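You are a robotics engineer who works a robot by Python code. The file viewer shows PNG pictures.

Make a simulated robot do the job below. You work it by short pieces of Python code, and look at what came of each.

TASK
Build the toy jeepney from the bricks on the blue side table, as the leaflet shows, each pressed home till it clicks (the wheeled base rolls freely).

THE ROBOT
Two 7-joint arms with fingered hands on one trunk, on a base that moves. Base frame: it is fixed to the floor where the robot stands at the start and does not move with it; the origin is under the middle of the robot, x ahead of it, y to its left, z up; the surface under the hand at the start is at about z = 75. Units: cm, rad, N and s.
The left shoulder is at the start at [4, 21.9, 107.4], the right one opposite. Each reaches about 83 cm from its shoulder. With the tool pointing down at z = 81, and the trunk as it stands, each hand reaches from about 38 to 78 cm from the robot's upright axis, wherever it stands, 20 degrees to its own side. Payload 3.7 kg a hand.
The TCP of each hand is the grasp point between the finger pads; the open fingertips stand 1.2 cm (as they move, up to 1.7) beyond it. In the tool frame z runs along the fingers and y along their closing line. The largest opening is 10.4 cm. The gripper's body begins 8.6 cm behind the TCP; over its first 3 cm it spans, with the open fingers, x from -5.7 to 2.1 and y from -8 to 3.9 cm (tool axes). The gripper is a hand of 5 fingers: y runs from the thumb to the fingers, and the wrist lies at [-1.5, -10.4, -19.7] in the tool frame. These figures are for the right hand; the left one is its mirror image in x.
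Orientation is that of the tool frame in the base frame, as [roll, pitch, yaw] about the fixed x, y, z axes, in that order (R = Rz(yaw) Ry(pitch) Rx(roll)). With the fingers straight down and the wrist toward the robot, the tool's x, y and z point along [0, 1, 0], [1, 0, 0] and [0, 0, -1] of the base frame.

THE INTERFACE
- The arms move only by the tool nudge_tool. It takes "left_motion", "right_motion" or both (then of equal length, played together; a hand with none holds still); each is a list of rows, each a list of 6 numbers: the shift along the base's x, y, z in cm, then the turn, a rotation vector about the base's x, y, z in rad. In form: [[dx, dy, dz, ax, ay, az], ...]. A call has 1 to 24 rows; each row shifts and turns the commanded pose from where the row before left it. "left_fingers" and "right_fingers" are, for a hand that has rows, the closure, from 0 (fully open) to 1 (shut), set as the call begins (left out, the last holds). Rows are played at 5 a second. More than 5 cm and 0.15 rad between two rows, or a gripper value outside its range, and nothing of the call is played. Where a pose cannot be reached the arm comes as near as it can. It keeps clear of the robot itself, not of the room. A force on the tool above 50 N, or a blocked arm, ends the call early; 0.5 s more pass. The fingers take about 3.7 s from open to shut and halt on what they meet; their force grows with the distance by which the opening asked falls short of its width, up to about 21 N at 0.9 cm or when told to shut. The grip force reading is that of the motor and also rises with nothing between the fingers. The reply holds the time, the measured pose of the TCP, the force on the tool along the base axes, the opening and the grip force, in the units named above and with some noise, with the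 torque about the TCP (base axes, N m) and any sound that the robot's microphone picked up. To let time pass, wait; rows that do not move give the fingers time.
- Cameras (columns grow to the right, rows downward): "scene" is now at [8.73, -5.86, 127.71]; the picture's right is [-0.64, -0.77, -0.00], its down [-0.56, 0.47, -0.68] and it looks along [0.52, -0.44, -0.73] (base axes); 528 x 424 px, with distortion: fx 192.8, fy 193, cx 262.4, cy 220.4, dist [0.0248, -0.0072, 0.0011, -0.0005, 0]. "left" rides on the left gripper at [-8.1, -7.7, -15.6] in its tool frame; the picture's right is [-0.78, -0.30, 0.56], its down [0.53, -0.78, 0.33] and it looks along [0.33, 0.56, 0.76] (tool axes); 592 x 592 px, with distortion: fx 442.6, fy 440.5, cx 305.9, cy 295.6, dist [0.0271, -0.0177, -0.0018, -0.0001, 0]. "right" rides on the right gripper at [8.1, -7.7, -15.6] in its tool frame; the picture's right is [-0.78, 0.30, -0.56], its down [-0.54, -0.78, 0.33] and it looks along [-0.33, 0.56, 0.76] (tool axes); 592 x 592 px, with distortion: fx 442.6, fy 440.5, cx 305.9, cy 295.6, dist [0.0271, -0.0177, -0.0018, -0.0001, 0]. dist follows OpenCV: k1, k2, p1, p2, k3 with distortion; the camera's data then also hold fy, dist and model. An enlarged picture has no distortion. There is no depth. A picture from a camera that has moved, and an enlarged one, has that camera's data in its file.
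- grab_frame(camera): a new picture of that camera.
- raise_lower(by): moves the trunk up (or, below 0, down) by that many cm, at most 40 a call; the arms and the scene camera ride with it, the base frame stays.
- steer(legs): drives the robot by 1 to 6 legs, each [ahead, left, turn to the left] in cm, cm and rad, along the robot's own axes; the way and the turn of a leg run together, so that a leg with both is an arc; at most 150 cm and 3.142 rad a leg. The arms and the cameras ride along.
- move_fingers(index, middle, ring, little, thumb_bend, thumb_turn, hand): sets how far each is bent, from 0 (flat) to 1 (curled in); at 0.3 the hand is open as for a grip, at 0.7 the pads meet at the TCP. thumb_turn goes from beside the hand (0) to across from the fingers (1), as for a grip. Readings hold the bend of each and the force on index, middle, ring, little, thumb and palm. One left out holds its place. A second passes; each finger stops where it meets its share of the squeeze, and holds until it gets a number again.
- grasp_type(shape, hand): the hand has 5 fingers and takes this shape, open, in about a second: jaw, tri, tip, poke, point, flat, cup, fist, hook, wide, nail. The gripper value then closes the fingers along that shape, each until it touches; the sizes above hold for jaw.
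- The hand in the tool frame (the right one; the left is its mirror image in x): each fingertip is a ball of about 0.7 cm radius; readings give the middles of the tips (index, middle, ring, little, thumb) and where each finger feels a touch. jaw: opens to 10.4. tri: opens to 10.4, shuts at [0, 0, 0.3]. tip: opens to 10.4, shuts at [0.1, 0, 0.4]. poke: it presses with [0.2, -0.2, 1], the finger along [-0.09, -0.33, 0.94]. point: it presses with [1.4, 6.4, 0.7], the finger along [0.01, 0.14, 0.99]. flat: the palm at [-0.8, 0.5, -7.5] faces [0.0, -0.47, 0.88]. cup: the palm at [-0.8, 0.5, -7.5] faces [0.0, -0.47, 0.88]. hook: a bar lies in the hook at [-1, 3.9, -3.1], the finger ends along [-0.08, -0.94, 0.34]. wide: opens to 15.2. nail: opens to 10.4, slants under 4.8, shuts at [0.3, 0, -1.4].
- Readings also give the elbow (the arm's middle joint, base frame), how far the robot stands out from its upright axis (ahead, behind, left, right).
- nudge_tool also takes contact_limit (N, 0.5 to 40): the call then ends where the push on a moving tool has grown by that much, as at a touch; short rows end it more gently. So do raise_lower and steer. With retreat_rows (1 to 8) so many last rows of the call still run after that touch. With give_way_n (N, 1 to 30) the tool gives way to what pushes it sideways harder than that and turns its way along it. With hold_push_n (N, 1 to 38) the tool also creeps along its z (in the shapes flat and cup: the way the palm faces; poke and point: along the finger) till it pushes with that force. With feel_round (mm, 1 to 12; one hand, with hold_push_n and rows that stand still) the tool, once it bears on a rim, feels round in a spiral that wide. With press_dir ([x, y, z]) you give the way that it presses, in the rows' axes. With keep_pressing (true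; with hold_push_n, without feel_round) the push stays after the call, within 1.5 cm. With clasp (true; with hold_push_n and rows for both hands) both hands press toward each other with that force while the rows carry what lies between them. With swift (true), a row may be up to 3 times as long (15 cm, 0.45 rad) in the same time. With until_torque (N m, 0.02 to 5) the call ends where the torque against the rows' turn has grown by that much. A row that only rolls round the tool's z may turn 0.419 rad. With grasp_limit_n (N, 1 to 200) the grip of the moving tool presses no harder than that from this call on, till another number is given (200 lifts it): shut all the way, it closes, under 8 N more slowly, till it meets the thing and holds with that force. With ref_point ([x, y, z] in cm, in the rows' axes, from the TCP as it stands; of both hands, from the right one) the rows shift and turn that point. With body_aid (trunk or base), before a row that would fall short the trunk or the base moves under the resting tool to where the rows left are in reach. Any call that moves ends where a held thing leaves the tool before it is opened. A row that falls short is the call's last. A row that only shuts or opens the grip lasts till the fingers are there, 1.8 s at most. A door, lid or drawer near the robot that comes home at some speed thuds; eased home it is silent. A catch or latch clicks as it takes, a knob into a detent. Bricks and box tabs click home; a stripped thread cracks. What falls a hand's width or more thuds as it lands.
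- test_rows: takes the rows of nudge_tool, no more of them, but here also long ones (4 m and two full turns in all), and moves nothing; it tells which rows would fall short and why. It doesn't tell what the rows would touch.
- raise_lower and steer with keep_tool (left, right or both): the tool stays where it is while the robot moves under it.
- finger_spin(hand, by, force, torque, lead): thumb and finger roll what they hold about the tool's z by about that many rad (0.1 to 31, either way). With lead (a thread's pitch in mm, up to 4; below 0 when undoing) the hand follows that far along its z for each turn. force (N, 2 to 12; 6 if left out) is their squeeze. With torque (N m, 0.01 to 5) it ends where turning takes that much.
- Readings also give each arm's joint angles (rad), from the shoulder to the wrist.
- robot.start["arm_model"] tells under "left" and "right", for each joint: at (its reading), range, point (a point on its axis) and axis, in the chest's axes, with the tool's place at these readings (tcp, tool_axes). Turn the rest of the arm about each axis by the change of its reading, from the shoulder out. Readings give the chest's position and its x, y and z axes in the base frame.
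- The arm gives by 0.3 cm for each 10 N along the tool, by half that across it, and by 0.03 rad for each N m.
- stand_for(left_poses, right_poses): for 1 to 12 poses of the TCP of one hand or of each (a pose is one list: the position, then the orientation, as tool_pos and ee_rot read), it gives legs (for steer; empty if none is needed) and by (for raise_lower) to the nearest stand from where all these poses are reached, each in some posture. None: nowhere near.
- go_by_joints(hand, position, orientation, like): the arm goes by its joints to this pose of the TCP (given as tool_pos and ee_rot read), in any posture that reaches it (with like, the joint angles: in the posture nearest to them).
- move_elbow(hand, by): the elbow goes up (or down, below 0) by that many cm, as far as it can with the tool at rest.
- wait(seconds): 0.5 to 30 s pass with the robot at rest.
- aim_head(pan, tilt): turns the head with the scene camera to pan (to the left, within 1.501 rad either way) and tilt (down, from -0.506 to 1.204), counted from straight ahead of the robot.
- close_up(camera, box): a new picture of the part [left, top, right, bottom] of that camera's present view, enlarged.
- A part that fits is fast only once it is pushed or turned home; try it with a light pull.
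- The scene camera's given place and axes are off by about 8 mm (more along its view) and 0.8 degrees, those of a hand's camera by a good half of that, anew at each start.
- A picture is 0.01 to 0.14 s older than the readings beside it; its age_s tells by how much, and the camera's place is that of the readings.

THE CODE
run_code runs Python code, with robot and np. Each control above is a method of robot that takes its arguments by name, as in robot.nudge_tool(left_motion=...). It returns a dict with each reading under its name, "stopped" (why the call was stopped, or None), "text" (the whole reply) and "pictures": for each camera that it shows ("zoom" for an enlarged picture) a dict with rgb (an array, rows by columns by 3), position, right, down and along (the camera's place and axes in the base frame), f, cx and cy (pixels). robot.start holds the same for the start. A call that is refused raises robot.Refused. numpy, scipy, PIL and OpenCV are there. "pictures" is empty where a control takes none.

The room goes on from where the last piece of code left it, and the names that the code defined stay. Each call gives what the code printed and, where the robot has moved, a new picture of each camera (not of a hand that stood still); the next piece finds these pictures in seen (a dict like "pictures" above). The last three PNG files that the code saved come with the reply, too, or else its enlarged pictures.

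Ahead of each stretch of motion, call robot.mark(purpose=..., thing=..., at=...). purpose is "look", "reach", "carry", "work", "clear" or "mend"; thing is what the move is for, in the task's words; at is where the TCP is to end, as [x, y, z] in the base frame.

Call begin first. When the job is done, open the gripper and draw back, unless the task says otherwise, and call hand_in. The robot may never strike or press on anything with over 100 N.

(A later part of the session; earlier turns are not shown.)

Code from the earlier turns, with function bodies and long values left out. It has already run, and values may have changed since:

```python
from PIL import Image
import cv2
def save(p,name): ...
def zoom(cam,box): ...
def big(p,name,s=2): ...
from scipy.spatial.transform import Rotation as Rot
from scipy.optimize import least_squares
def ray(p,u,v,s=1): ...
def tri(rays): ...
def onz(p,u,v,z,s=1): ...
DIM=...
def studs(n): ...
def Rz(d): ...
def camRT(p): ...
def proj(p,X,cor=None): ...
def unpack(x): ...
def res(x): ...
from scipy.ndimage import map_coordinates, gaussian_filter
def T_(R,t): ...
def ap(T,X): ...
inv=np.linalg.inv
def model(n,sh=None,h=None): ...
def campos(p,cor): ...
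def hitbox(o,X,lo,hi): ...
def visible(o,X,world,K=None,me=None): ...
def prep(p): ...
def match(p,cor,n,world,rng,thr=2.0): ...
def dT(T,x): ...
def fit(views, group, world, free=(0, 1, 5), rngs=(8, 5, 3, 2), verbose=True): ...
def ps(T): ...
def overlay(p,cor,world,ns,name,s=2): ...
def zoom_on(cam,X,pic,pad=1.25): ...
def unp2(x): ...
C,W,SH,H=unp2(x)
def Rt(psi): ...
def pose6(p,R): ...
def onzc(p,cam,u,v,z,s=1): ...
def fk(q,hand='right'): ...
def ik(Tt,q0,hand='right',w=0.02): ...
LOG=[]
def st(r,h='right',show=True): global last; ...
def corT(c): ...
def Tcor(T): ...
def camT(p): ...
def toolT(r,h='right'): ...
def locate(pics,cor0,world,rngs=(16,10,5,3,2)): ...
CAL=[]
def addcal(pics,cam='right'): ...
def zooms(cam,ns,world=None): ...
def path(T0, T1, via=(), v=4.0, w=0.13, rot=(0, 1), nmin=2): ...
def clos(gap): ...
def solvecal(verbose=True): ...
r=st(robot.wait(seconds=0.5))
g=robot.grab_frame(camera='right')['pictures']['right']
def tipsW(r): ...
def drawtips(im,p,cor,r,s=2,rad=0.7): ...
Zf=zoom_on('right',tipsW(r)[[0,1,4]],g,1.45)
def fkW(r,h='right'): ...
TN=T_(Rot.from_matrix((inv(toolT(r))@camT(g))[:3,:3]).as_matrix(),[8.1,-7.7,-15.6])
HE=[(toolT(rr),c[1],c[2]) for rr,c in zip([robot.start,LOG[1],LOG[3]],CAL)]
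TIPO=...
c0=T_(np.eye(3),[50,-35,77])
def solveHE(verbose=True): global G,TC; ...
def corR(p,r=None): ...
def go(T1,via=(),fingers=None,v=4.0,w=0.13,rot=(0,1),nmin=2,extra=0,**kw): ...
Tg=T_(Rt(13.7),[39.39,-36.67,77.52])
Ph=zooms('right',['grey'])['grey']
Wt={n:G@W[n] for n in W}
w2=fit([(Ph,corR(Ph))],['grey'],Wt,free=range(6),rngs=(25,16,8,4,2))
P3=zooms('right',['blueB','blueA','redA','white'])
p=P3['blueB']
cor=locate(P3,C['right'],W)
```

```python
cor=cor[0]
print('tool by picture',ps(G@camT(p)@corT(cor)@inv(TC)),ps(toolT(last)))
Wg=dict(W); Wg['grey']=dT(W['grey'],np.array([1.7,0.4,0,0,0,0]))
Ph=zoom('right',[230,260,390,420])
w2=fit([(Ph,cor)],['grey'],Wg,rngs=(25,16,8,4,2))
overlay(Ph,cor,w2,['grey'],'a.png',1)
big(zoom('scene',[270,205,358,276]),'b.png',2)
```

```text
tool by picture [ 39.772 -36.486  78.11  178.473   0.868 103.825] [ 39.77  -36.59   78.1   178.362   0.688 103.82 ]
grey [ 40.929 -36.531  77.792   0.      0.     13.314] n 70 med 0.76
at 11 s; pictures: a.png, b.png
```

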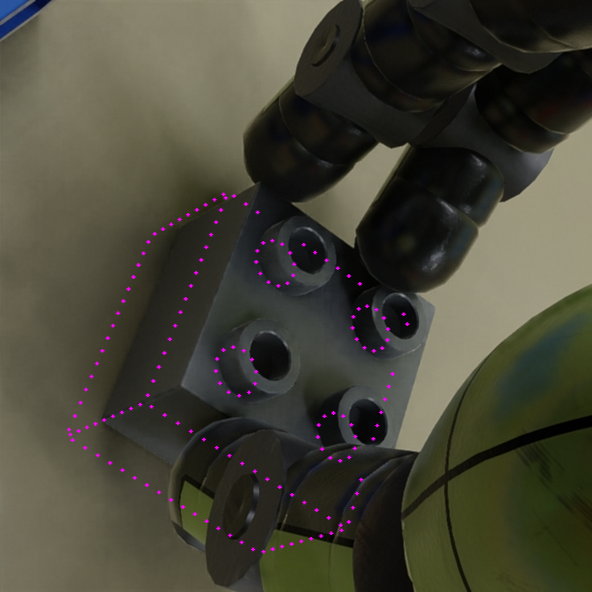

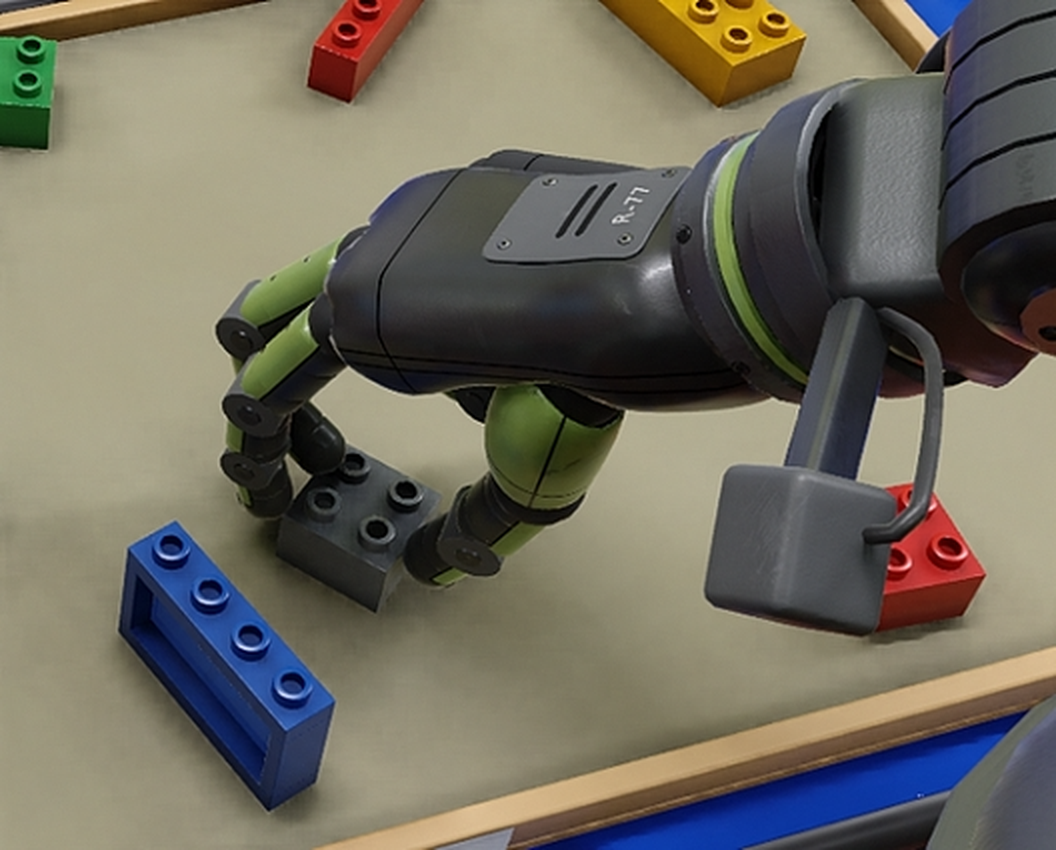

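```python
print(np.array(path(toolT(LOG[3]),T_(Rt(13.7),[39.39,-36.67,77.72]),(),1.8,0.13,(0,1),2)))
def clickfit(p,cor,n,T0,pts,s=1,free=(0,1,5)):
    free=list(free); X=np.array([a for a,b in pts],float); q=(np.array([b for a,b in pts])+.5)/s-.5
    def mk(y):
        x=np.zeros(6);x[free]=y;return dT(T0,x)
    return mk(least_squares(lambda y:(proj(p,ap(mk(y),X),cor)-q).ravel(),np.zeros(len(free))).x)
Wg['grey']=clickfit(Ph,cor,'grey',W['grey'],[((.8,.8,.415),(308,249)),((-.8,.8,.415),(270,354)),((.8,-.8,.415),(396,314)),((-.8,-.8,.415),(368,421))])
w2=fit([(Ph,cor)],['grey'],Wg,rngs=(8,4,2))
fit([(Ph,cor)],['grey'],w2,free=range(6),rngs=(4,2))
overlay(Ph,cor,w2,['grey'],'a.png',1)
print(LOG[4]['text'][-700:])
qa=np.array(LOG[3]['right_joint angles']);qb=np.array(LOG[4]['right_joint angles'])
for t in np.linspace(0,1,5): print(fk(qa+(qb-qa)*t)[0][:3,3])
for j in range(7):
    q=qb.copy();q[j]=qa[j];print(j,fk(q)[0][:3,3]-fk(qb)[0][:3,3])
```

```text
[[ 0.006  0.003 -0.276 -0.     0.    -0.   ]
 [ 0.017  0.008 -0.827 -0.     0.    -0.   ]
 [ 0.028  0.014 -1.378 -0.001  0.    -0.   ]
 [ 0.028  0.014 -1.378 -0.001  0.    -0.   ]
 [ 0.017  0.008 -0.827 -0.     0.    -0.   ]
 [ 0.006  0.003 -0.276 -0.     0.    -0.   ]]
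grey [ 41.417 -36.785  77.792   0.      0.     12.83 ] n 132 med 0.49
grey [ 41.408 -36.78   77.806   0.054   0.25   12.755] n 134 med 0.45
, 0.49, 1.0]
right_finger forces: [1.7, 20.0, 0.0, 0.0, 0.0, 0.0]
right_fingertips: [[0.98, 3.4, 0.39], [-0.91, 3.22, 0.14], [-2.47, -0.69, -5.51], [-3.58, -0.76, -6.13], [0.02, -3.46, 0.39]]
right_touch: [[0.8, 3.25, 0.92], [-1.04, 3.05, 0.94], -, -, -]
right_joint angles: [0.956, 2.044, -1.595, 2.375, 0.997, -0.326, 0.429]
right_elbow: [6.53, -48.25, 114.76]
right joints allow a turn about the tool's z of: [0.349, 0.0]
trunk travel left (down, up): [-31.1, 16.0]
robot x, y, heading: [13.19, 3.1, -0.004]
stands out: [53.3, 39.5, 29.8, 57.1]
chest position: [13.01, 2.76, 107.41]
chest axes: [[1.0, -0.002, 0.0009], [0.002, 1.0, 0.0004], [-0.0009, -0.0004, 1.0]]
head pan, tilt: [-0.698, 0.817]
[ 26.043 -39.24  -24.496]
[ 26.228 -39.394 -25.565]
[ 26.413 -39.45  -26.636]
[ 26.593 -39.409 -27.706]
[ 26.768 -39.274 -28.767]
0 [-3.405 -0.005 -2.39 ]
1 [-1.834 -3.934  1.302]
2 [ 6.148 -0.597  6.65 ]
3 [-0.485  2.348  0.385]
4 [-1.149  3.465  0.44 ]
5 [-0.514 -0.464 -0.353]
6 [ 0.02  -0.886 -0.149]
at 11 s; pictures: a.png
```

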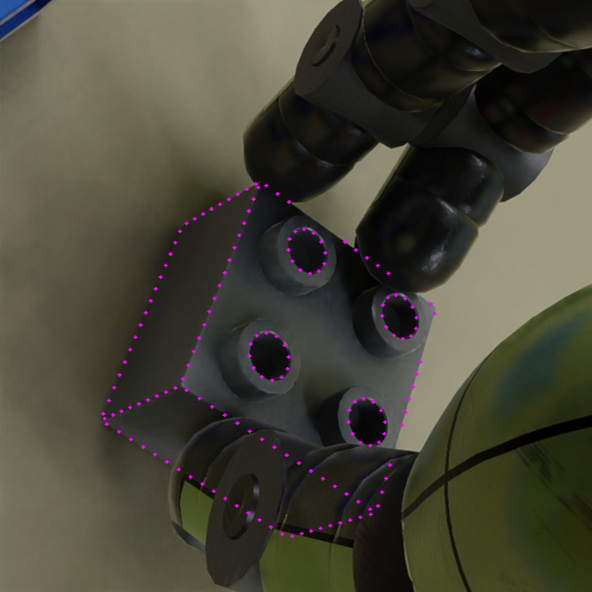

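```python
W['grey']=w2['grey']
Tb=toolT(last)@TC@inv(camT(Ph)@corT(cor))@W['grey']; print(ps(Tb),ps(G@W['grey']))
robot.mark(purpose='mend',thing='grey brick',at=[41.5,-36.6,77.5])
rows=[[0.05,0,0.7,0,-0.01,0.003],[0.1,0.05,0.9,0,-0.01,0.003],[0.2,0.05,0.9,0,-0.009,0.003],[0.6,0.05,0.7,0,0,-0.006],[0.9,0.05,0.3,0,0,-0.006],[0.6,0.05,0,0,0,-0.006]]
r=st(robot.nudge_tool(right_motion=rows,right_fingers=clos(5.6))); print(r['right_joint angles'],r['right_fingertips'])
Ph=zooms('right',['grey'])['grey']; Wt={n:G@W[n] for n in W}
w2=fit([(Ph,corR(Ph))],['grey'],Wt,rngs=(25,16,8,4,2))
overlay(Ph,corR(Ph),w2,['grey'],'a.png',1)
```

```text
[ 41.519 -36.679  77.545   0.26   -0.283  12.603] [ 41.52  -36.577  77.553   0.078  -0.176  12.607]
t 12.7 stop None pos [41.54, -36.53, 79.93] rot [-3.134, 0.001, 1.799] F [-0.2, 0.0, 0.4] M [-0.02, 0.02, 0.04] gap 5.94 grip 0.0 ff [0.0, 0.0, 0.1, 0.1, 0.1, 0.1]
    {"right joints allow a turn about the tool's z of": [0.349, 0.0]}
[0.901, 2.014, -1.436, 2.37, 1.131, -0.424, 0.407] [[0.91, 3.6, 0.39], [-0.85, 3.47, 0.43], [-2.52, -0.68, -5.56], [-3.64, -0.8, -6.23], [0.02, -3.62, 0.41]]
grey [ 41.451 -36.621  77.553   0.078  -0.176  12.744] n 169 med 0.4
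at 13 s; pictures: scene, right, a.png
```

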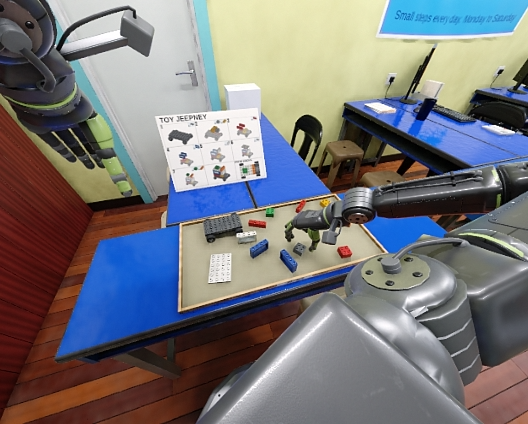

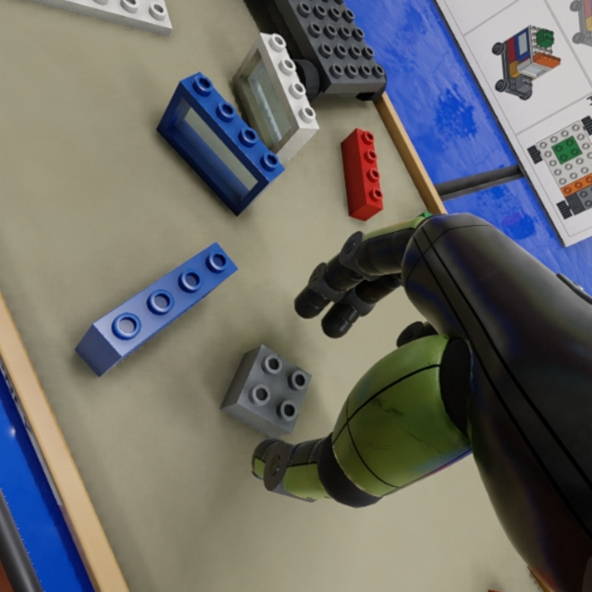

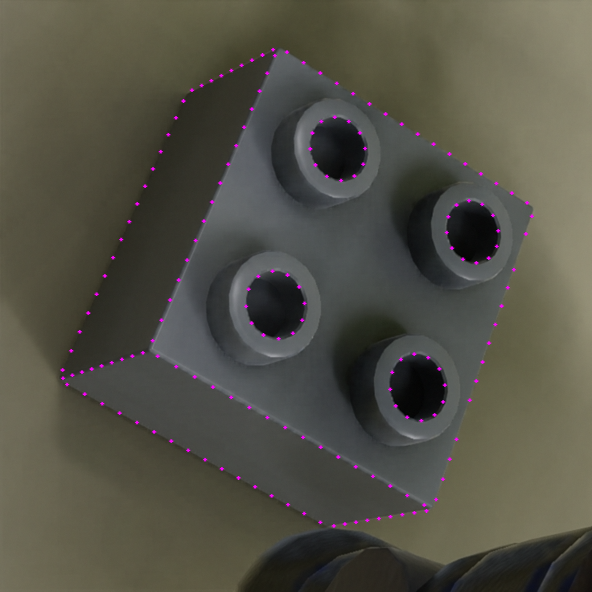

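```python
def closeup(n=6,**kw):
    r=st(robot.nudge_tool(right_motion=[[0.]*6],right_fingers=1.0,**kw))
    if r['right_grip_force']<5: r=st(robot.nudge_tool(right_motion=[[0.]*6]*3))
    print('   tips',r['right_fingertips'],r.get('right_touch')); return r
Tg=T_(Rt(12.7),[41.46,-36.63,77.5])
r=go(Tg,v=1.0,contact_limit=4)
if r['stopped'] is None and np.linalg.norm(r['right_contact_force'])<3:
    closeup()
Ph=zooms('right',['grey'])['grey']
w2=fit([(Ph,corR(Ph))],['grey'],w2,rngs=(25,16,8,4))
w2=fit([(Ph,corR(Ph))],['grey'],w2,free=range(6),rngs=(8,4,2))
print(ps(inv(toolT(last))@w2['grey']))
Image.fromarray(drawtips(overlay(Ph,corR(Ph),w2,['grey'],None,1),Ph,corR(Ph),last,1)).save('a.png')
```

```text
t 14.1 stop None pos [41.44, -36.56, 77.64] rot [3.134, -0.002, 1.79] F [0.0, -0.1, 0.1] M [-0.04, 0.0, -0.02] gap 5.81 grip 0.1 ff [0.0, 0.1, 0.1, 0.0, 0.0, 0.1]
    {"right joints allow a turn about the tool's z of": [0.524, 0.0]}
   rows 4 err [-0.02  0.07  0.14] [ 0.004 -0.007 -0.002] q [0.949, 1.969, -1.564, 2.346, 0.944, -0.387, 0.532]
t 16.2 stop None pos [41.43, -36.57, 77.61] rot [3.134, -0.002, 1.79] F [-0.8, -0.6, -0.2] M [-0.02, 0.01, -0.01] gap 2.35 grip 21.1 ff [10.4, 9.4, 0.0, 0.0, 19.8, 0.0]
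    {'left_mean force': [0.12, -0.12, -0.06], 'right_mean force': [0.18, 0.06, 0.18], 'right_touch': [[0.92, 1.43, 0.38], [-0.88, 1.37, 0.31], None, None, [-0.02, -1.84, 0.29]], "right joints allow a turn about the tool's z of": [0.524, 0.0]}
   tips [[0.9, 1.77, 0.32], [-0.88, 1.77, 0.43], [-2.44, -0.68, -6.09], [-3.5, -0.69, -6.65], [0.04, -2.23, 0.25]] [[0.92, 1.43, 0.38], [-0.88, 1.37, 0.31], None, None, [-0.02, -1.84, 0.29]]
grey [ 41.319 -36.734  77.553   0.078  -0.176  12.708] n 144 med 0.62
grey [ 41.238 -36.692  77.681   0.009   0.28   12.523] n 136 med 0.36
[ -0.078  -0.213  -0.072 179.894  -0.714  90.037]
at 16 s; pictures: scene, right, a.png
```

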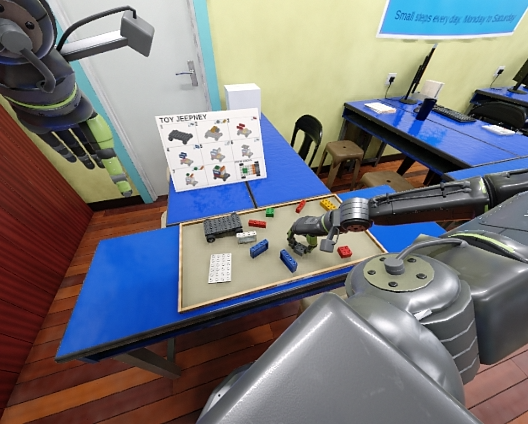

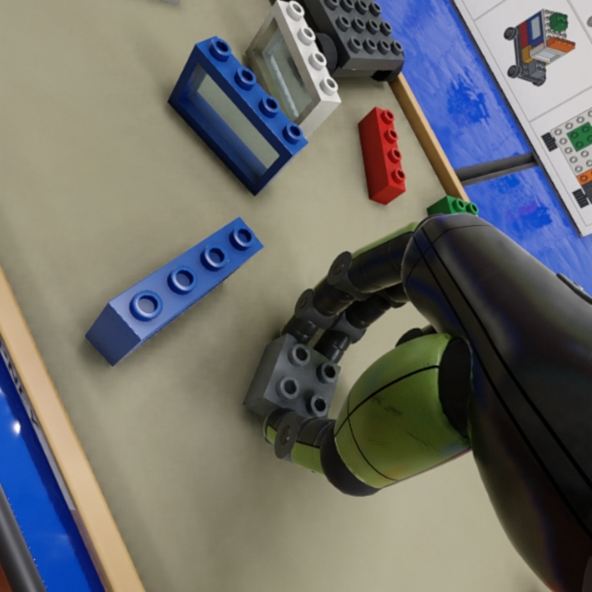

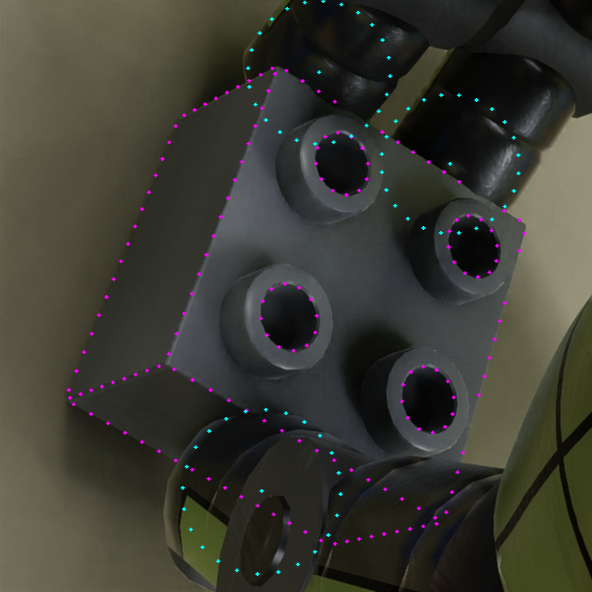

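```python
REL={'grey':T_(Rz(0),[-4.8,0,1.92]),'yellow':T_(Rz(90),[-1.6,0,1.92]),'redA':T_(Rz(0),[3.2,-2.4,1.92]),'redB':T_(Rz(0),[3.2,2.4,1.92]),
     'blueA':T_(Rz(0),[3.2,-2.4,5.76]),'blueB':T_(Rz(0),[3.2,2.4,5.76]),'white':T_(Rz(90),[-2.4,0,5.76]),'roof':T_(Rz(0),[1.6,0,6.4]),'green':T_(Rz(0),[3.2,0,8.32]),'orange':T_(Rz(90),[-2.4,0,8.32])}
def flat(T): return T_(Rz(ps(T)[5]),T[:3,3])
def up(T,d): return T_(T[:3,:3],T[:3,3]+[0,0,d])
def psi(T): return np.degrees(np.arctan2(T[1,1],T[0,1]))
def wrap(a): return (a+180)%360-180
WT={n:flat(G@W[n]) for n in W}
INH=inv(toolT(last))@w2['grey']
def setrel(n,want):
    ks=[0,90,180,270] if DIM[n][0]==DIM[n][1] else [0,180]
    REL[n]=min([REL[n]@T_(Rz(k),[0,0,0]) for k in ks],key=lambda Rl:abs(wrap(psi(WT['base']@Rl@inv(INH))-want)))
    return WT['base']@REL[n]@inv(INH)
Tp=setrel('grey',-22.4); print(ps(Tp),psi(Tp))
Th=up(Tp,2.5); via=[toolT(last)[:3,3]+[0,0,13],Th[:3,3]+[-2,-1,7]]
t=robot.test_rows(right_motion=path(toolT(last),Th,via,rot=(.15,.95)))['text']; print(t)
if t.startswith('every'):
    robot.mark(purpose='carry',thing='grey brick',at=Tp[:3,3].tolist())
    go(Th,via,rot=(.15,.95))
```

```text
[ 63.933 -27.234  80.801 179.285  -0.106  67.457] -22.54462407010361
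every row is in reach
right fingertips at the last pose, as now bent (base frame): [[65.9, -27.1, 82.8], [65.2, -28.8, 82.8], [62.3, -29.2, 89.3], [61.9, -30.2, 89.9], [61.8, -26.4, 82.9]]
t 19.5 stop None pos [63.99, -27.49, 83.35] rot [3.13, 0.001, 1.176] F [0.2, -0.1, 0.4] M [0.01, 0.01, -0.01] gap 2.36 grip 20.7 ff [10.6, 9.1, 0.1, 0.0, 19.8, 0.0]
    {'right_touch': [[0.92, 1.4, 0.44], [-0.94, 1.39, 0.38], None, None, [0.1, -1.8, 0.3]], "right joints allow a turn about the tool's z of": [2.269, -3.665]}
   rows 11 err [ 0.057 -0.256  0.049] [-0.002  0.002 -0.001] q [1.091, 1.038, -1.117, 1.972, 0.74, -1.478, 1.25]
at 20 s; pictures: scene, right
```

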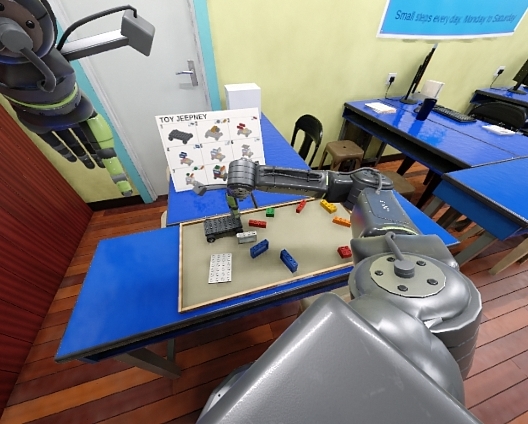

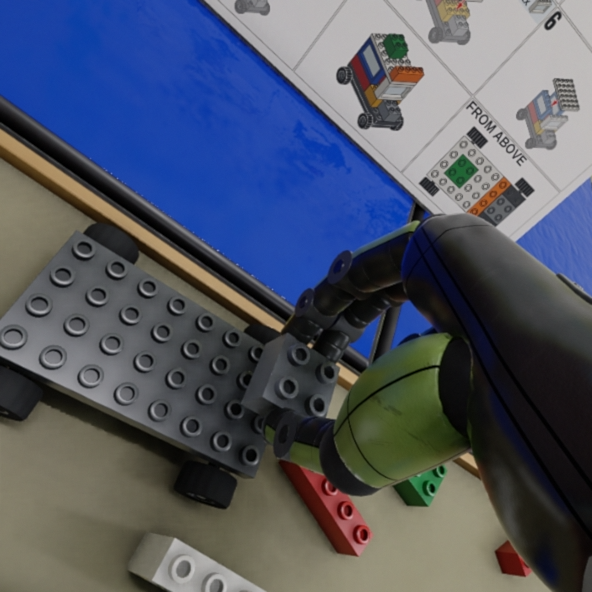

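```python
def thumbmask(p,cor,r=None):
    r=r or last; tp=np.array(r['right_fingertips'][4]); Tt=toolT(r); o=campos(p,cor)
    ch=[(tp+[0,-.15,-.1],.9),(tp+[0,-.7,-1.1],1.15),(np.array([0,0.55*tp[1]-2.3,-3.0]),1.1),(np.array([0,0.35*tp[1]-2.6,-4.6]),1.75),(np.array([0,0.15*tp[1]-2.6,-6.5]),2.2)]
    m=np.zeros(p['rgb'].shape[:2],np.uint8); prev=None
    for X,rad in ch:
        X=ap(Tt,X); d=(X-o)/np.linalg.norm(X-o); a=np.cross(d,[0,0,1]);a/=np.linalg.norm(a);b=np.cross(d,a)
        u=proj(p,[X+rad*(a*np.cos(t)+b*np.sin(t)) for t in np.arange(24)*np.pi/12],cor)
        if prev is not None: cv2.fillConvexPoly(m,cv2.convexHull(np.r_[u,prev].astype(np.int32)),1)
        prev=u
    p['mask']=m>0
def grid(views,group,world,span=0.6,step=0.15,yaws=(0,)):
    # coarse search in x,y,yaw on edge strength
    items=[]
    for p,cor in views:
        if 'gx' not in p:
            g=prep(p); p['gx']=np.stack([gaussian_filter(g[...,c],3,order=(0,1)) for c in range(3)],-1); p['gy']=np.stack([gaussian_filter(g[...,c],3,order=(1,0)) for c in range(3)],-1)
        for n in group:
            P,D,K=model(n);X=ap(world[n],P);v=visible(campos(p,cor),X,world,K,n)
            if v.any():
                t=proj(p,ap(world[n],P+0.01*D),cor)-proj(p,X,cor);t/=np.linalg.norm(t,axis=1)[:,None]+1e-12; items.append((p,cor,X[v],t[v]))
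    T0=world[group[0]];best=(-1,None)
    for ya in yaws:
      for dx in np.arange(-span,span+1e-6,step):
        for dy in np.arange(-span,span+1e-6,step):
            Dm=dT(T0,np.array([dx,dy,0,0,0,np.radians(ya)]))@inv(T0);sc=0
            for p,cor,X,t in items:
                u=np.round(proj(p,ap(Dm,X),cor)).astype(int);hh,ww=p['rgb'].shape[:2];ok=(u[:,0]>=0)&(u[:,0]<ww)&(u[:,1]>=0)&(u[:,1]<hh);u=u[ok];tt=t[ok]
                e=np.linalg.norm(-p['gx'][u[:,1],u[:,0]]*tt[:,1:2]+p['gy'][u[:,1],u[:,0]]*tt[:,0:1],axis=1)
                if 'mask' in p: e=np.where(p['mask'][u[:,1],u[:,0]],0,e)
                sc+=np.minimum(e,6).sum()
            if sc>best[0]: best=(sc,Dm)
    world=dict(world)
    for n in group: world[n]=best[1]@world[n]
    return world
def rview(X,g,pad=1.3):
    p=zoom_on('right',X,g,pad);c=corR(p);thumbmask(p,c);return (p,c)
def pts(ns,world=None): return np.concatenate([ap((world or WT)[n],model(n)[0]) for n in ns])
CAR=['base']
def sheet(ims,name='a.png'):
    h=max(i.shape[0] for i in ims); Image.fromarray(np.hstack([np.pad(i,((0,h-i.shape[0]),(0,0),(0,0))) for i in ims])).save(name)
def measure(n,scene=True,span=0.6):
    global WT,INH,VC,VH,VS
    g=robot.grab_frame(camera='right')['pictures']['right']; WT[n]=toolT(last)@INH
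    X=pts(CAR); xl=ap(inv(WT['base']),X)[:,0]
    VC=[rview(X[xl>-0.5],g,1.1),rview(X[xl<0.5],g,1.1)]; VH=[rview(pts([n]),g)]
    WT=fit(VH,[n],WT,free=(0,1,5),rngs=(14,8),verbose=False); WT=fit(VH,[n],WT,free=range(6),rngs=(10,6,3,2)); INH=inv(toolT(last))@WT[n]
    WT=grid(VC,CAR,WT,span); WT=fit(VC,CAR,WT,free=(0,1,2,5),rngs=(8,5),verbose=False); WT=fit(VC,CAR,WT,free=range(6),rngs=(5,3,2))
    print('in hand',ps(INH)); print('offset from seat (base axes)',off(n))
    ims=[overlay(*VC[1 if REL[n][0,3]<0 else 0],WT,CAR+[n],None,1),overlay(*VH[0],WT,[n],None,1)]
    if scene:
        gs=robot.grab_frame(camera='scene')['pictures']['scene']; p=zoom_on('scene',pts(CAR+[n]),gs,1.2); VS=[(p,C['scene'])]
        w=grid(VS,CAR+[n],WT,0.7,0.14); w=fit(VS,CAR+[n],w,rngs=(4,2),verbose=False); w=fit(VS,CAR,w,rngs=(2,2),verbose=False); w=fit(VS,[n],w,free=(0,1),rngs=(2,2),verbose=False)
        print('  by head camera',off(n,w)); ims.append(overlay(p,C['scene'],w,[],None,1))
    sheet(ims)
def off(n,w=None):
    w=w or WT; A=inv(w['base'])@w[n]; return np.r_[A[:3,3]-REL[n][:3,3],np.degrees(Rot.from_matrix(A[:3,:3]@REL[n][:3,:3].T).as_rotvec())]
measure('grey')
```

```text
grey [ 63.755 -27.43   83.427   0.252  -0.518 -23.141] n 111 med 0.21
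base [ 65.38  -22.84   78.899  -0.224  -0.029  67.442] n 791 med 0.38
in hand [  -0.035   -0.239   -0.08  -179.697   -0.147   90.522]
offset from seat (base axes) [-0.06  -0.277  2.61  -0.295 -0.22  -0.582]
  by head camera [-0.071 -0.319  2.609 -0.295 -0.22  -0.554]
at 20 s; pictures: a.png
```

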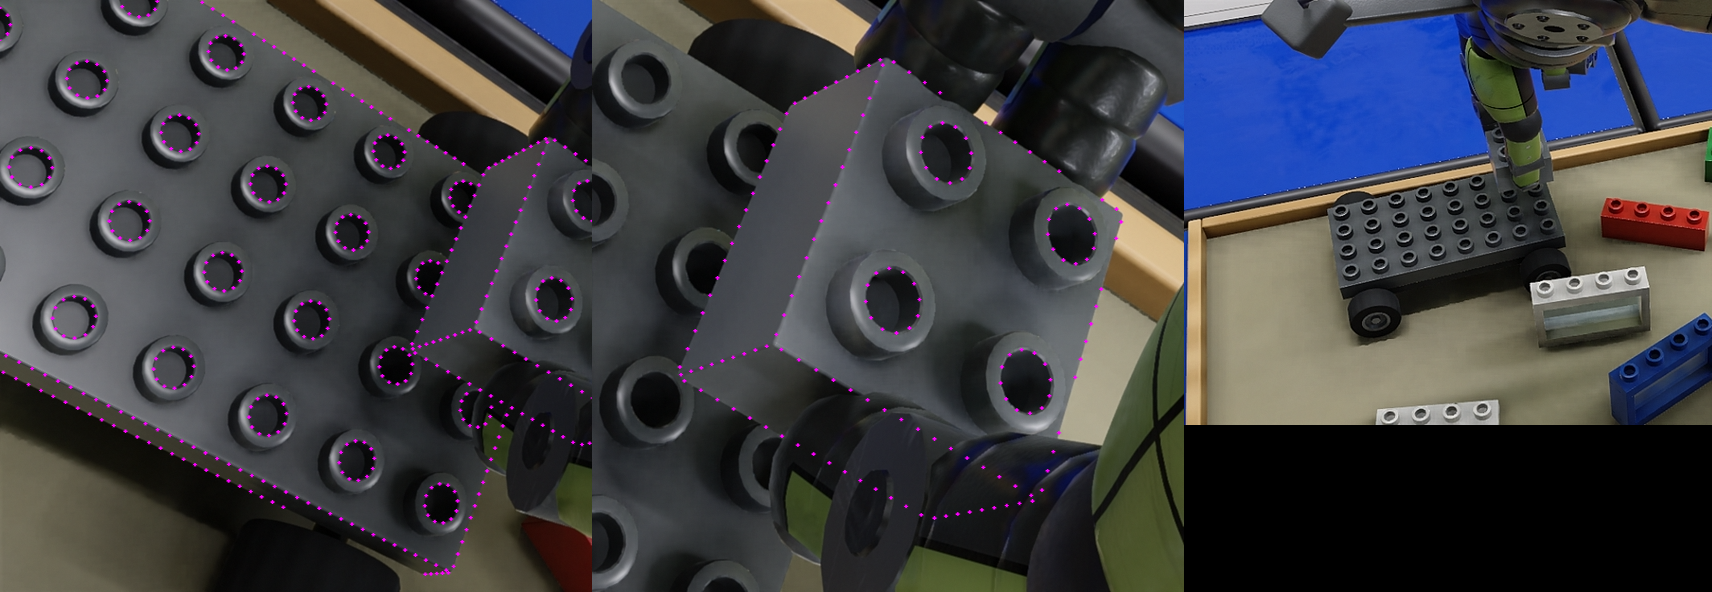

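```python
def seatT(n,h=0): return up(WT['base']@REL[n],h)@inv(INH)
go(seatT('grey',0.7),v=0.8,contact_limit=3)
measure('grey',span=0.3)
```

```text
t 20.8 stop None pos [63.56, -27.26, 81.31] rot [3.134, 0.008, 1.185] F [-0.1, -0.3, -0.5] M [-0.04, 0.05, 0.01] gap 2.36 grip 21.3 ff [10.6, 9.1, 0.1, 0.0, 19.7, 0.1]
    {'right_touch': [[0.93, 1.45, 0.41], [-0.93, 1.3, 0.35], None, None, [0.13, -1.79, 0.29]], "right joints allow a turn about the tool's z of": [1.92, -3.84]}
   rows 4 err [-0.207  0.069 -0.128] [-0.003  0.    -0.001] q [1.051, 1.038, -1.134, 1.977, 0.702, -1.45, 1.265]
grey [ 63.322 -27.196  81.4    -0.2    -0.285 -22.638] n 110 med 0.2
base [ 65.376 -22.762  78.818  -0.286  -0.125  67.523] n 708 med 0.33
in hand [  -0.031   -0.244   -0.092 -179.746   -0.154   90.535]
offset from seat (base axes) [-0.077  0.19   0.673  0.002  0.326 -0.16 ]
  by head camera [-0.1    0.165  0.673  0.002  0.325 -0.095]
at 21 s; pictures: scene, right, a.png
```

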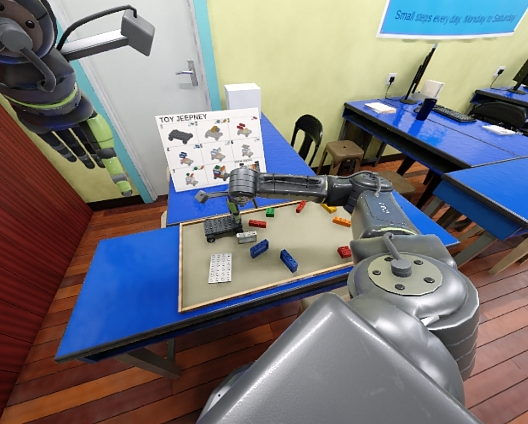

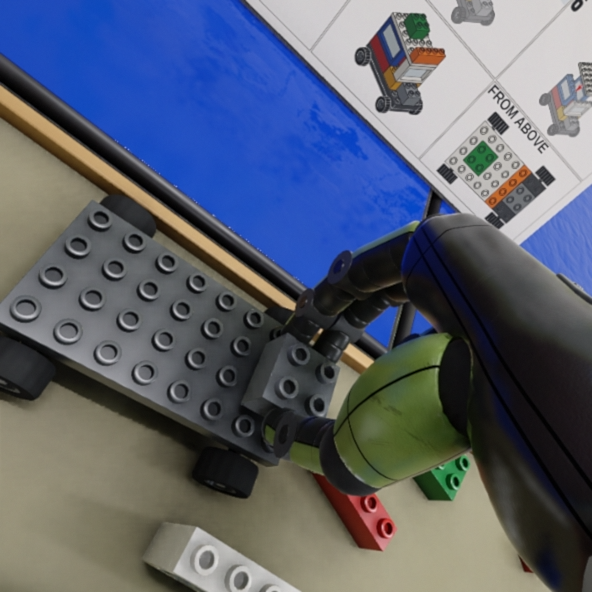

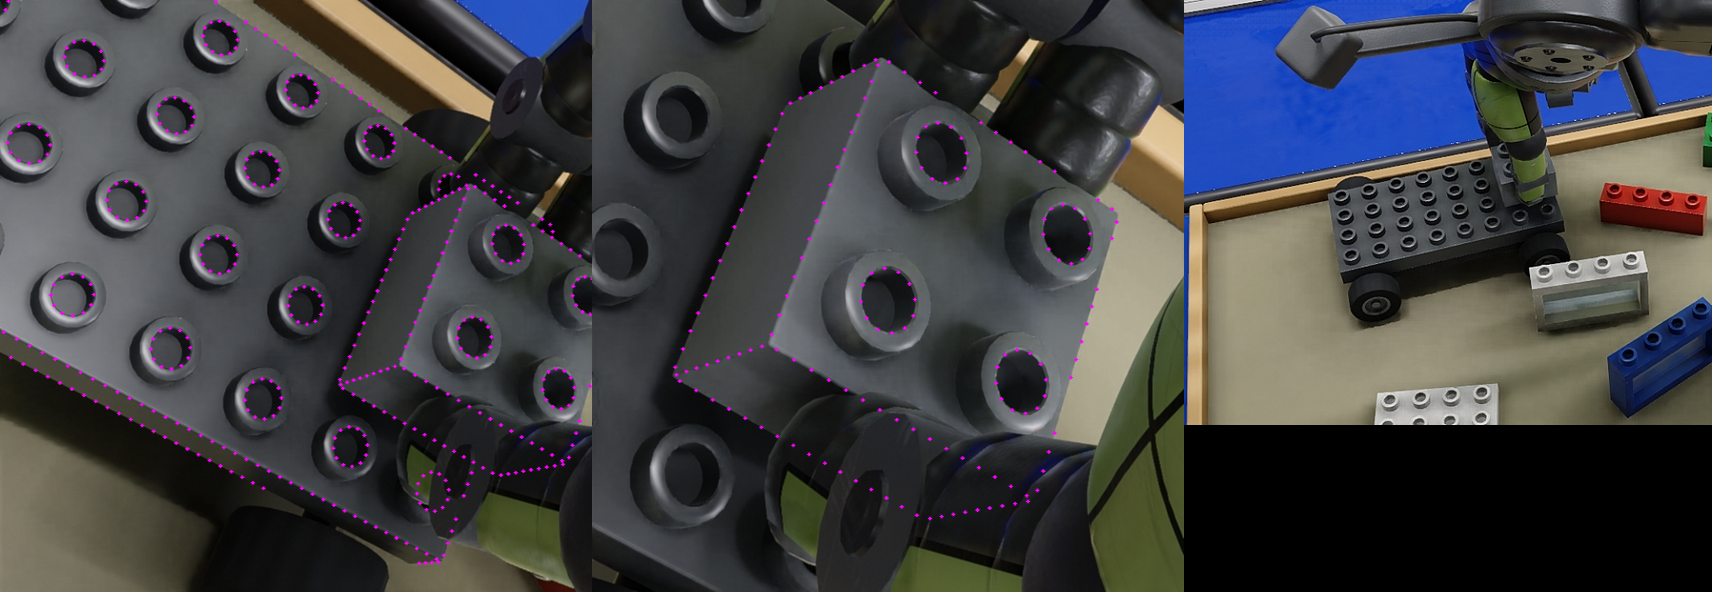

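```python
def delta(T1,T0=None):
    T0=toolT(last) if T0 is None else T0
    return np.r_[T1[:3,3]-T0[:3,3],Rot.from_matrix(T1[:3,:3]@T0[:3,:3].T).as_rotvec()]
d=delta(seatT('grey',0.55)); d[3:5]=0
robot.mark(purpose='work',thing='grey brick',at=seatT('grey')[:3,3].tolist())
r=st(robot.nudge_tool(right_motion=[d.tolist()]+[[0,0,-0.1,0,0,0]]*4,contact_limit=3)); print(d)
measure('grey',span=0.3)
```

```text
t 22.1 stop None pos [63.97, -27.07, 81.14] rot [3.133, 0.007, 1.185] F [-0.3, -0.3, 2.0] M [0.0, 0.03, -0.02] gap 2.34 grip 21.1 ff [10.6, 9.4, 0.0, 0.0, 20.6, 0.0]
    {'right_touch': [[0.81, 1.39, 0.44], [-0.95, 1.28, 0.5], None, None, [0.09, -1.76, 0.28]], "right joints allow a turn about the tool's z of": [2.094, -3.665]}
[ 0.209 -0.    -0.122  0.     0.     0.003]
grey [ 63.723 -27.002  81.255  -0.407  -0.324 -22.585] n 110 med 0.23
base [ 65.488 -22.686  78.916  -0.236  -0.15   67.491] n 715 med 0.34
in hand [ -0.031  -0.254  -0.117 179.99   -0.171  90.483]
offset from seat (base axes) [ 0.142 -0.031  0.431 -0.088  0.558 -0.076]
  by head camera [ 0.13  -0.047  0.431 -0.088  0.558 -0.055]
at 22 s; pictures: scene, right, a.png
```

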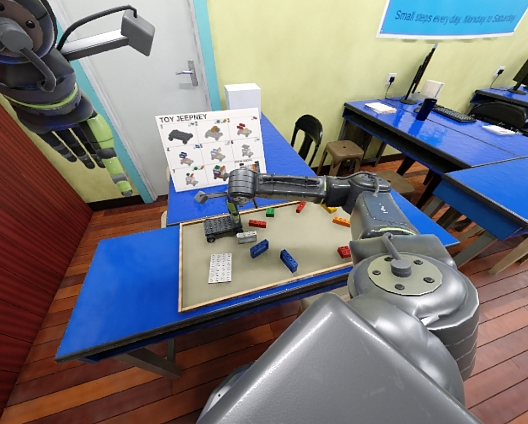

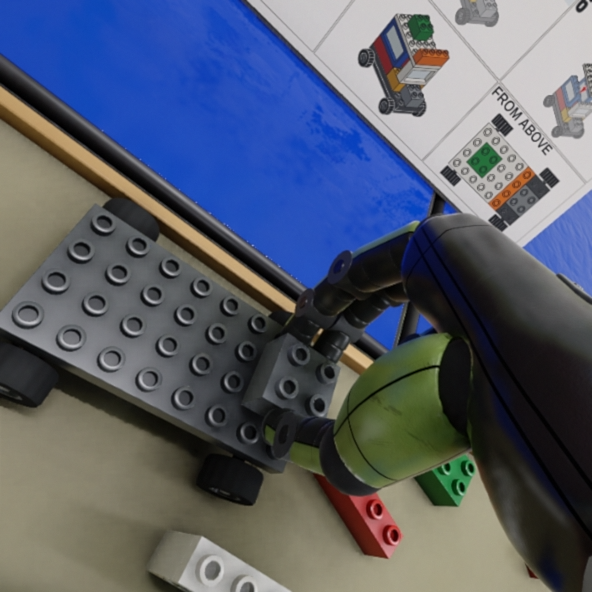

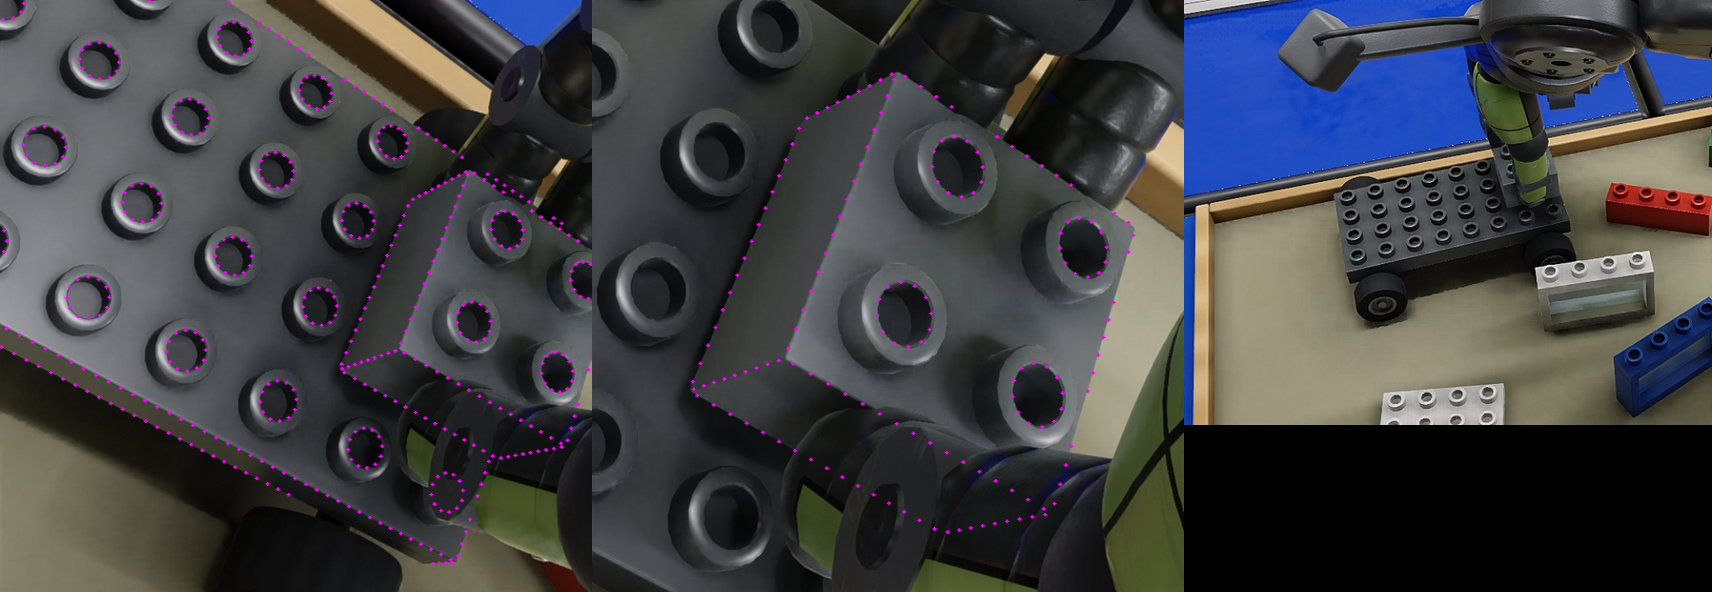

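```python
r=st(robot.nudge_tool(right_motion=[[0.]*6]*5,hold_push_n=18,feel_round=2,press_dir=[0,0,-1]))
print(r['text'][-500:])
measure('grey',span=0.6)
```

```text
t 26.8 stop stopped in row 5 (right hand): it sank and bears again, or is held from two sides; the commanded pose is now the measured one pos [63.97, -26.66, 80.57] rot [-3.138, -0.001, 1.189] F [-2.5, 0.7, 2.9] M [0.01, -0.02, 0.02] gap 2.46 grip 21.2 ff [9.6, 9.9, 0.1, 0.0, 21.5, 0.0]
    {'left_mean force': [0.03, 0.06, 0.02], 'right_mean force': [-1.12, 0.53, 5.89], 'right_touch': [[0.83, 1.31, 0.49], [-0.93, 1.23, 0.35], None, None, [0.15, -1.8, 0.28]], "right joints allow a turn about the tool's z of": [2.094, -3.665], 'the right tool went since the first touch': [0.0, 0.25, -0.42], 'heard': 'click', 'stopped in row 5 (right hand)': 'it sank and bears again, or is held from two sides; the commanded pose is now the measured one'}
's z of: [2.094, -3.665]
the right tool went since the first touch: [0.0, 0.25, -0.42]
trunk travel left (down, up): [-31.1, 16.0]
robot x, y, heading: [13.19, 3.1, -0.004]
stands out: [56.1, 39.4, 29.8, 55.5]
chest position: [13.28, 2.74, 107.3]
chest axes: [[1.0, -0.002, -0.0011], [0.002, 1.0, 0.0014], [0.0011, -0.0014, 1.0]]
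head pan, tilt: [-0.698, 0.817]
heard: click
stopped in row 5 (right hand): it sank and bears again, or is held from two sides; the commanded pose is now the measured one
grey [ 63.667 -26.552  80.76    0.101  -0.105 -22.971] n 85 med 0.24
base [ 65.567 -22.157  78.789  -0.285  -0.15   67.029] n 690 med 0.35
in hand [  -0.012   -0.322   -0.188 -179.952    0.311   91.096]
offset from seat (base axes) [ 0.017  0.024  0.064  0.18   0.048 -0.   ]
  by head camera [-0.025  0.013  0.064  0.18   0.048  0.026]
at 27 s; pictures: scene, right, a.png
```

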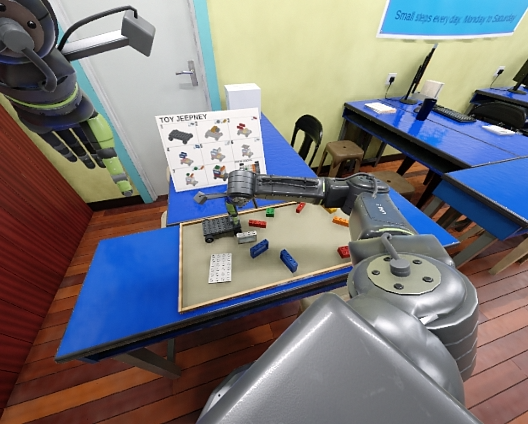

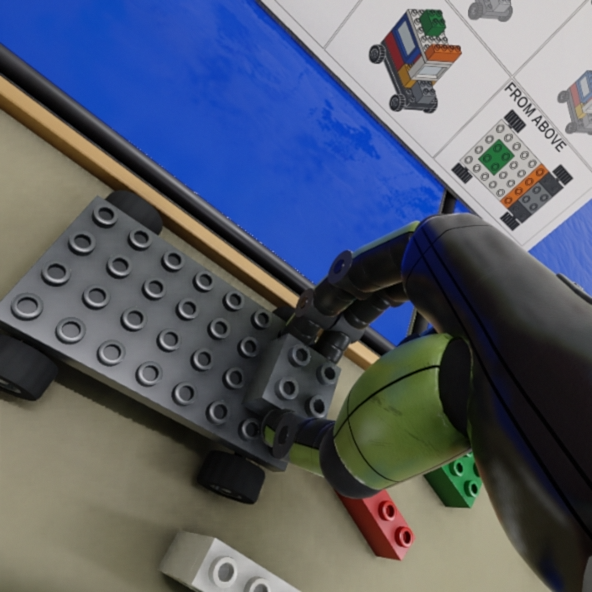

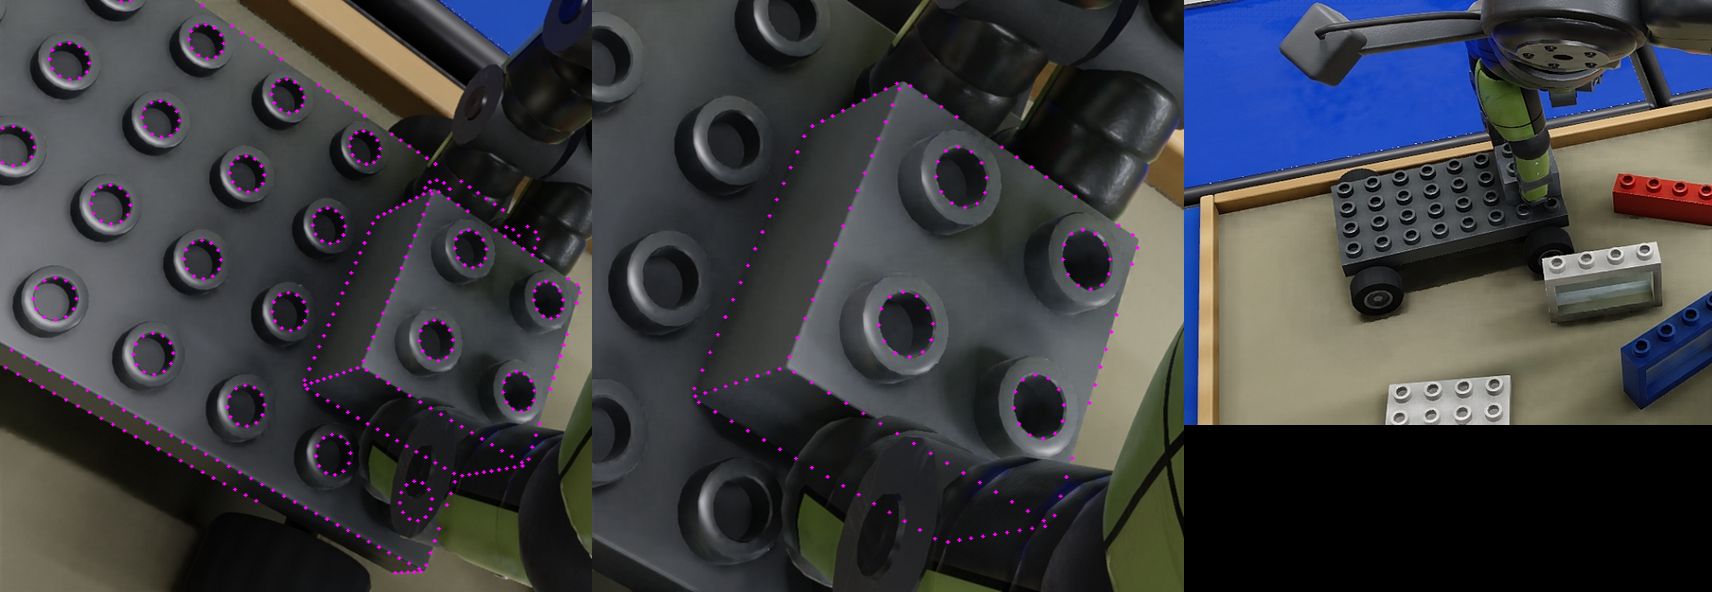

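```python
r=st(robot.nudge_tool(right_motion=[[0,0,0.25,0,0,0]]*2+[[0.]*6]*2))
measure('grey',span=0.3,scene=False)
```

```text
t 27.7 stop None pos [64.02, -26.83, 80.97] rot [-3.139, 0.001, 1.188] F [0.3, 0.5, -0.6] M [-0.04, 0.01, -0.02] gap 2.42 grip 20.7 ff [9.6, 10.8, 0.0, 0.1, 20.4, 0.0]
    {'left_mean force': [-0.46, -0.47, 0.44], 'right_mean force': [-0.1, 0.09, -0.89], 'right_touch': [[0.87, 1.38, 0.4], [-0.78, 1.28, 0.32], None, None, [0.11, -1.8, 0.31]], "right joints allow a turn about the tool's z of": [2.094, -3.665]}
grey [ 63.779 -26.749  81.097  -1.512   0.242 -23.102] n 105 med 0.3
base [ 65.64  -22.38   79.027   0.291   1.4    66.887] n 730 med 0.32
in hand [ -0.015  -0.254  -0.126 178.548  -0.095  91.169]
offset from seat (base axes) [ 0.001  0.007  0.033 -0.049  0.112  0.017]
at 28 s; pictures: scene, right, a.png
```

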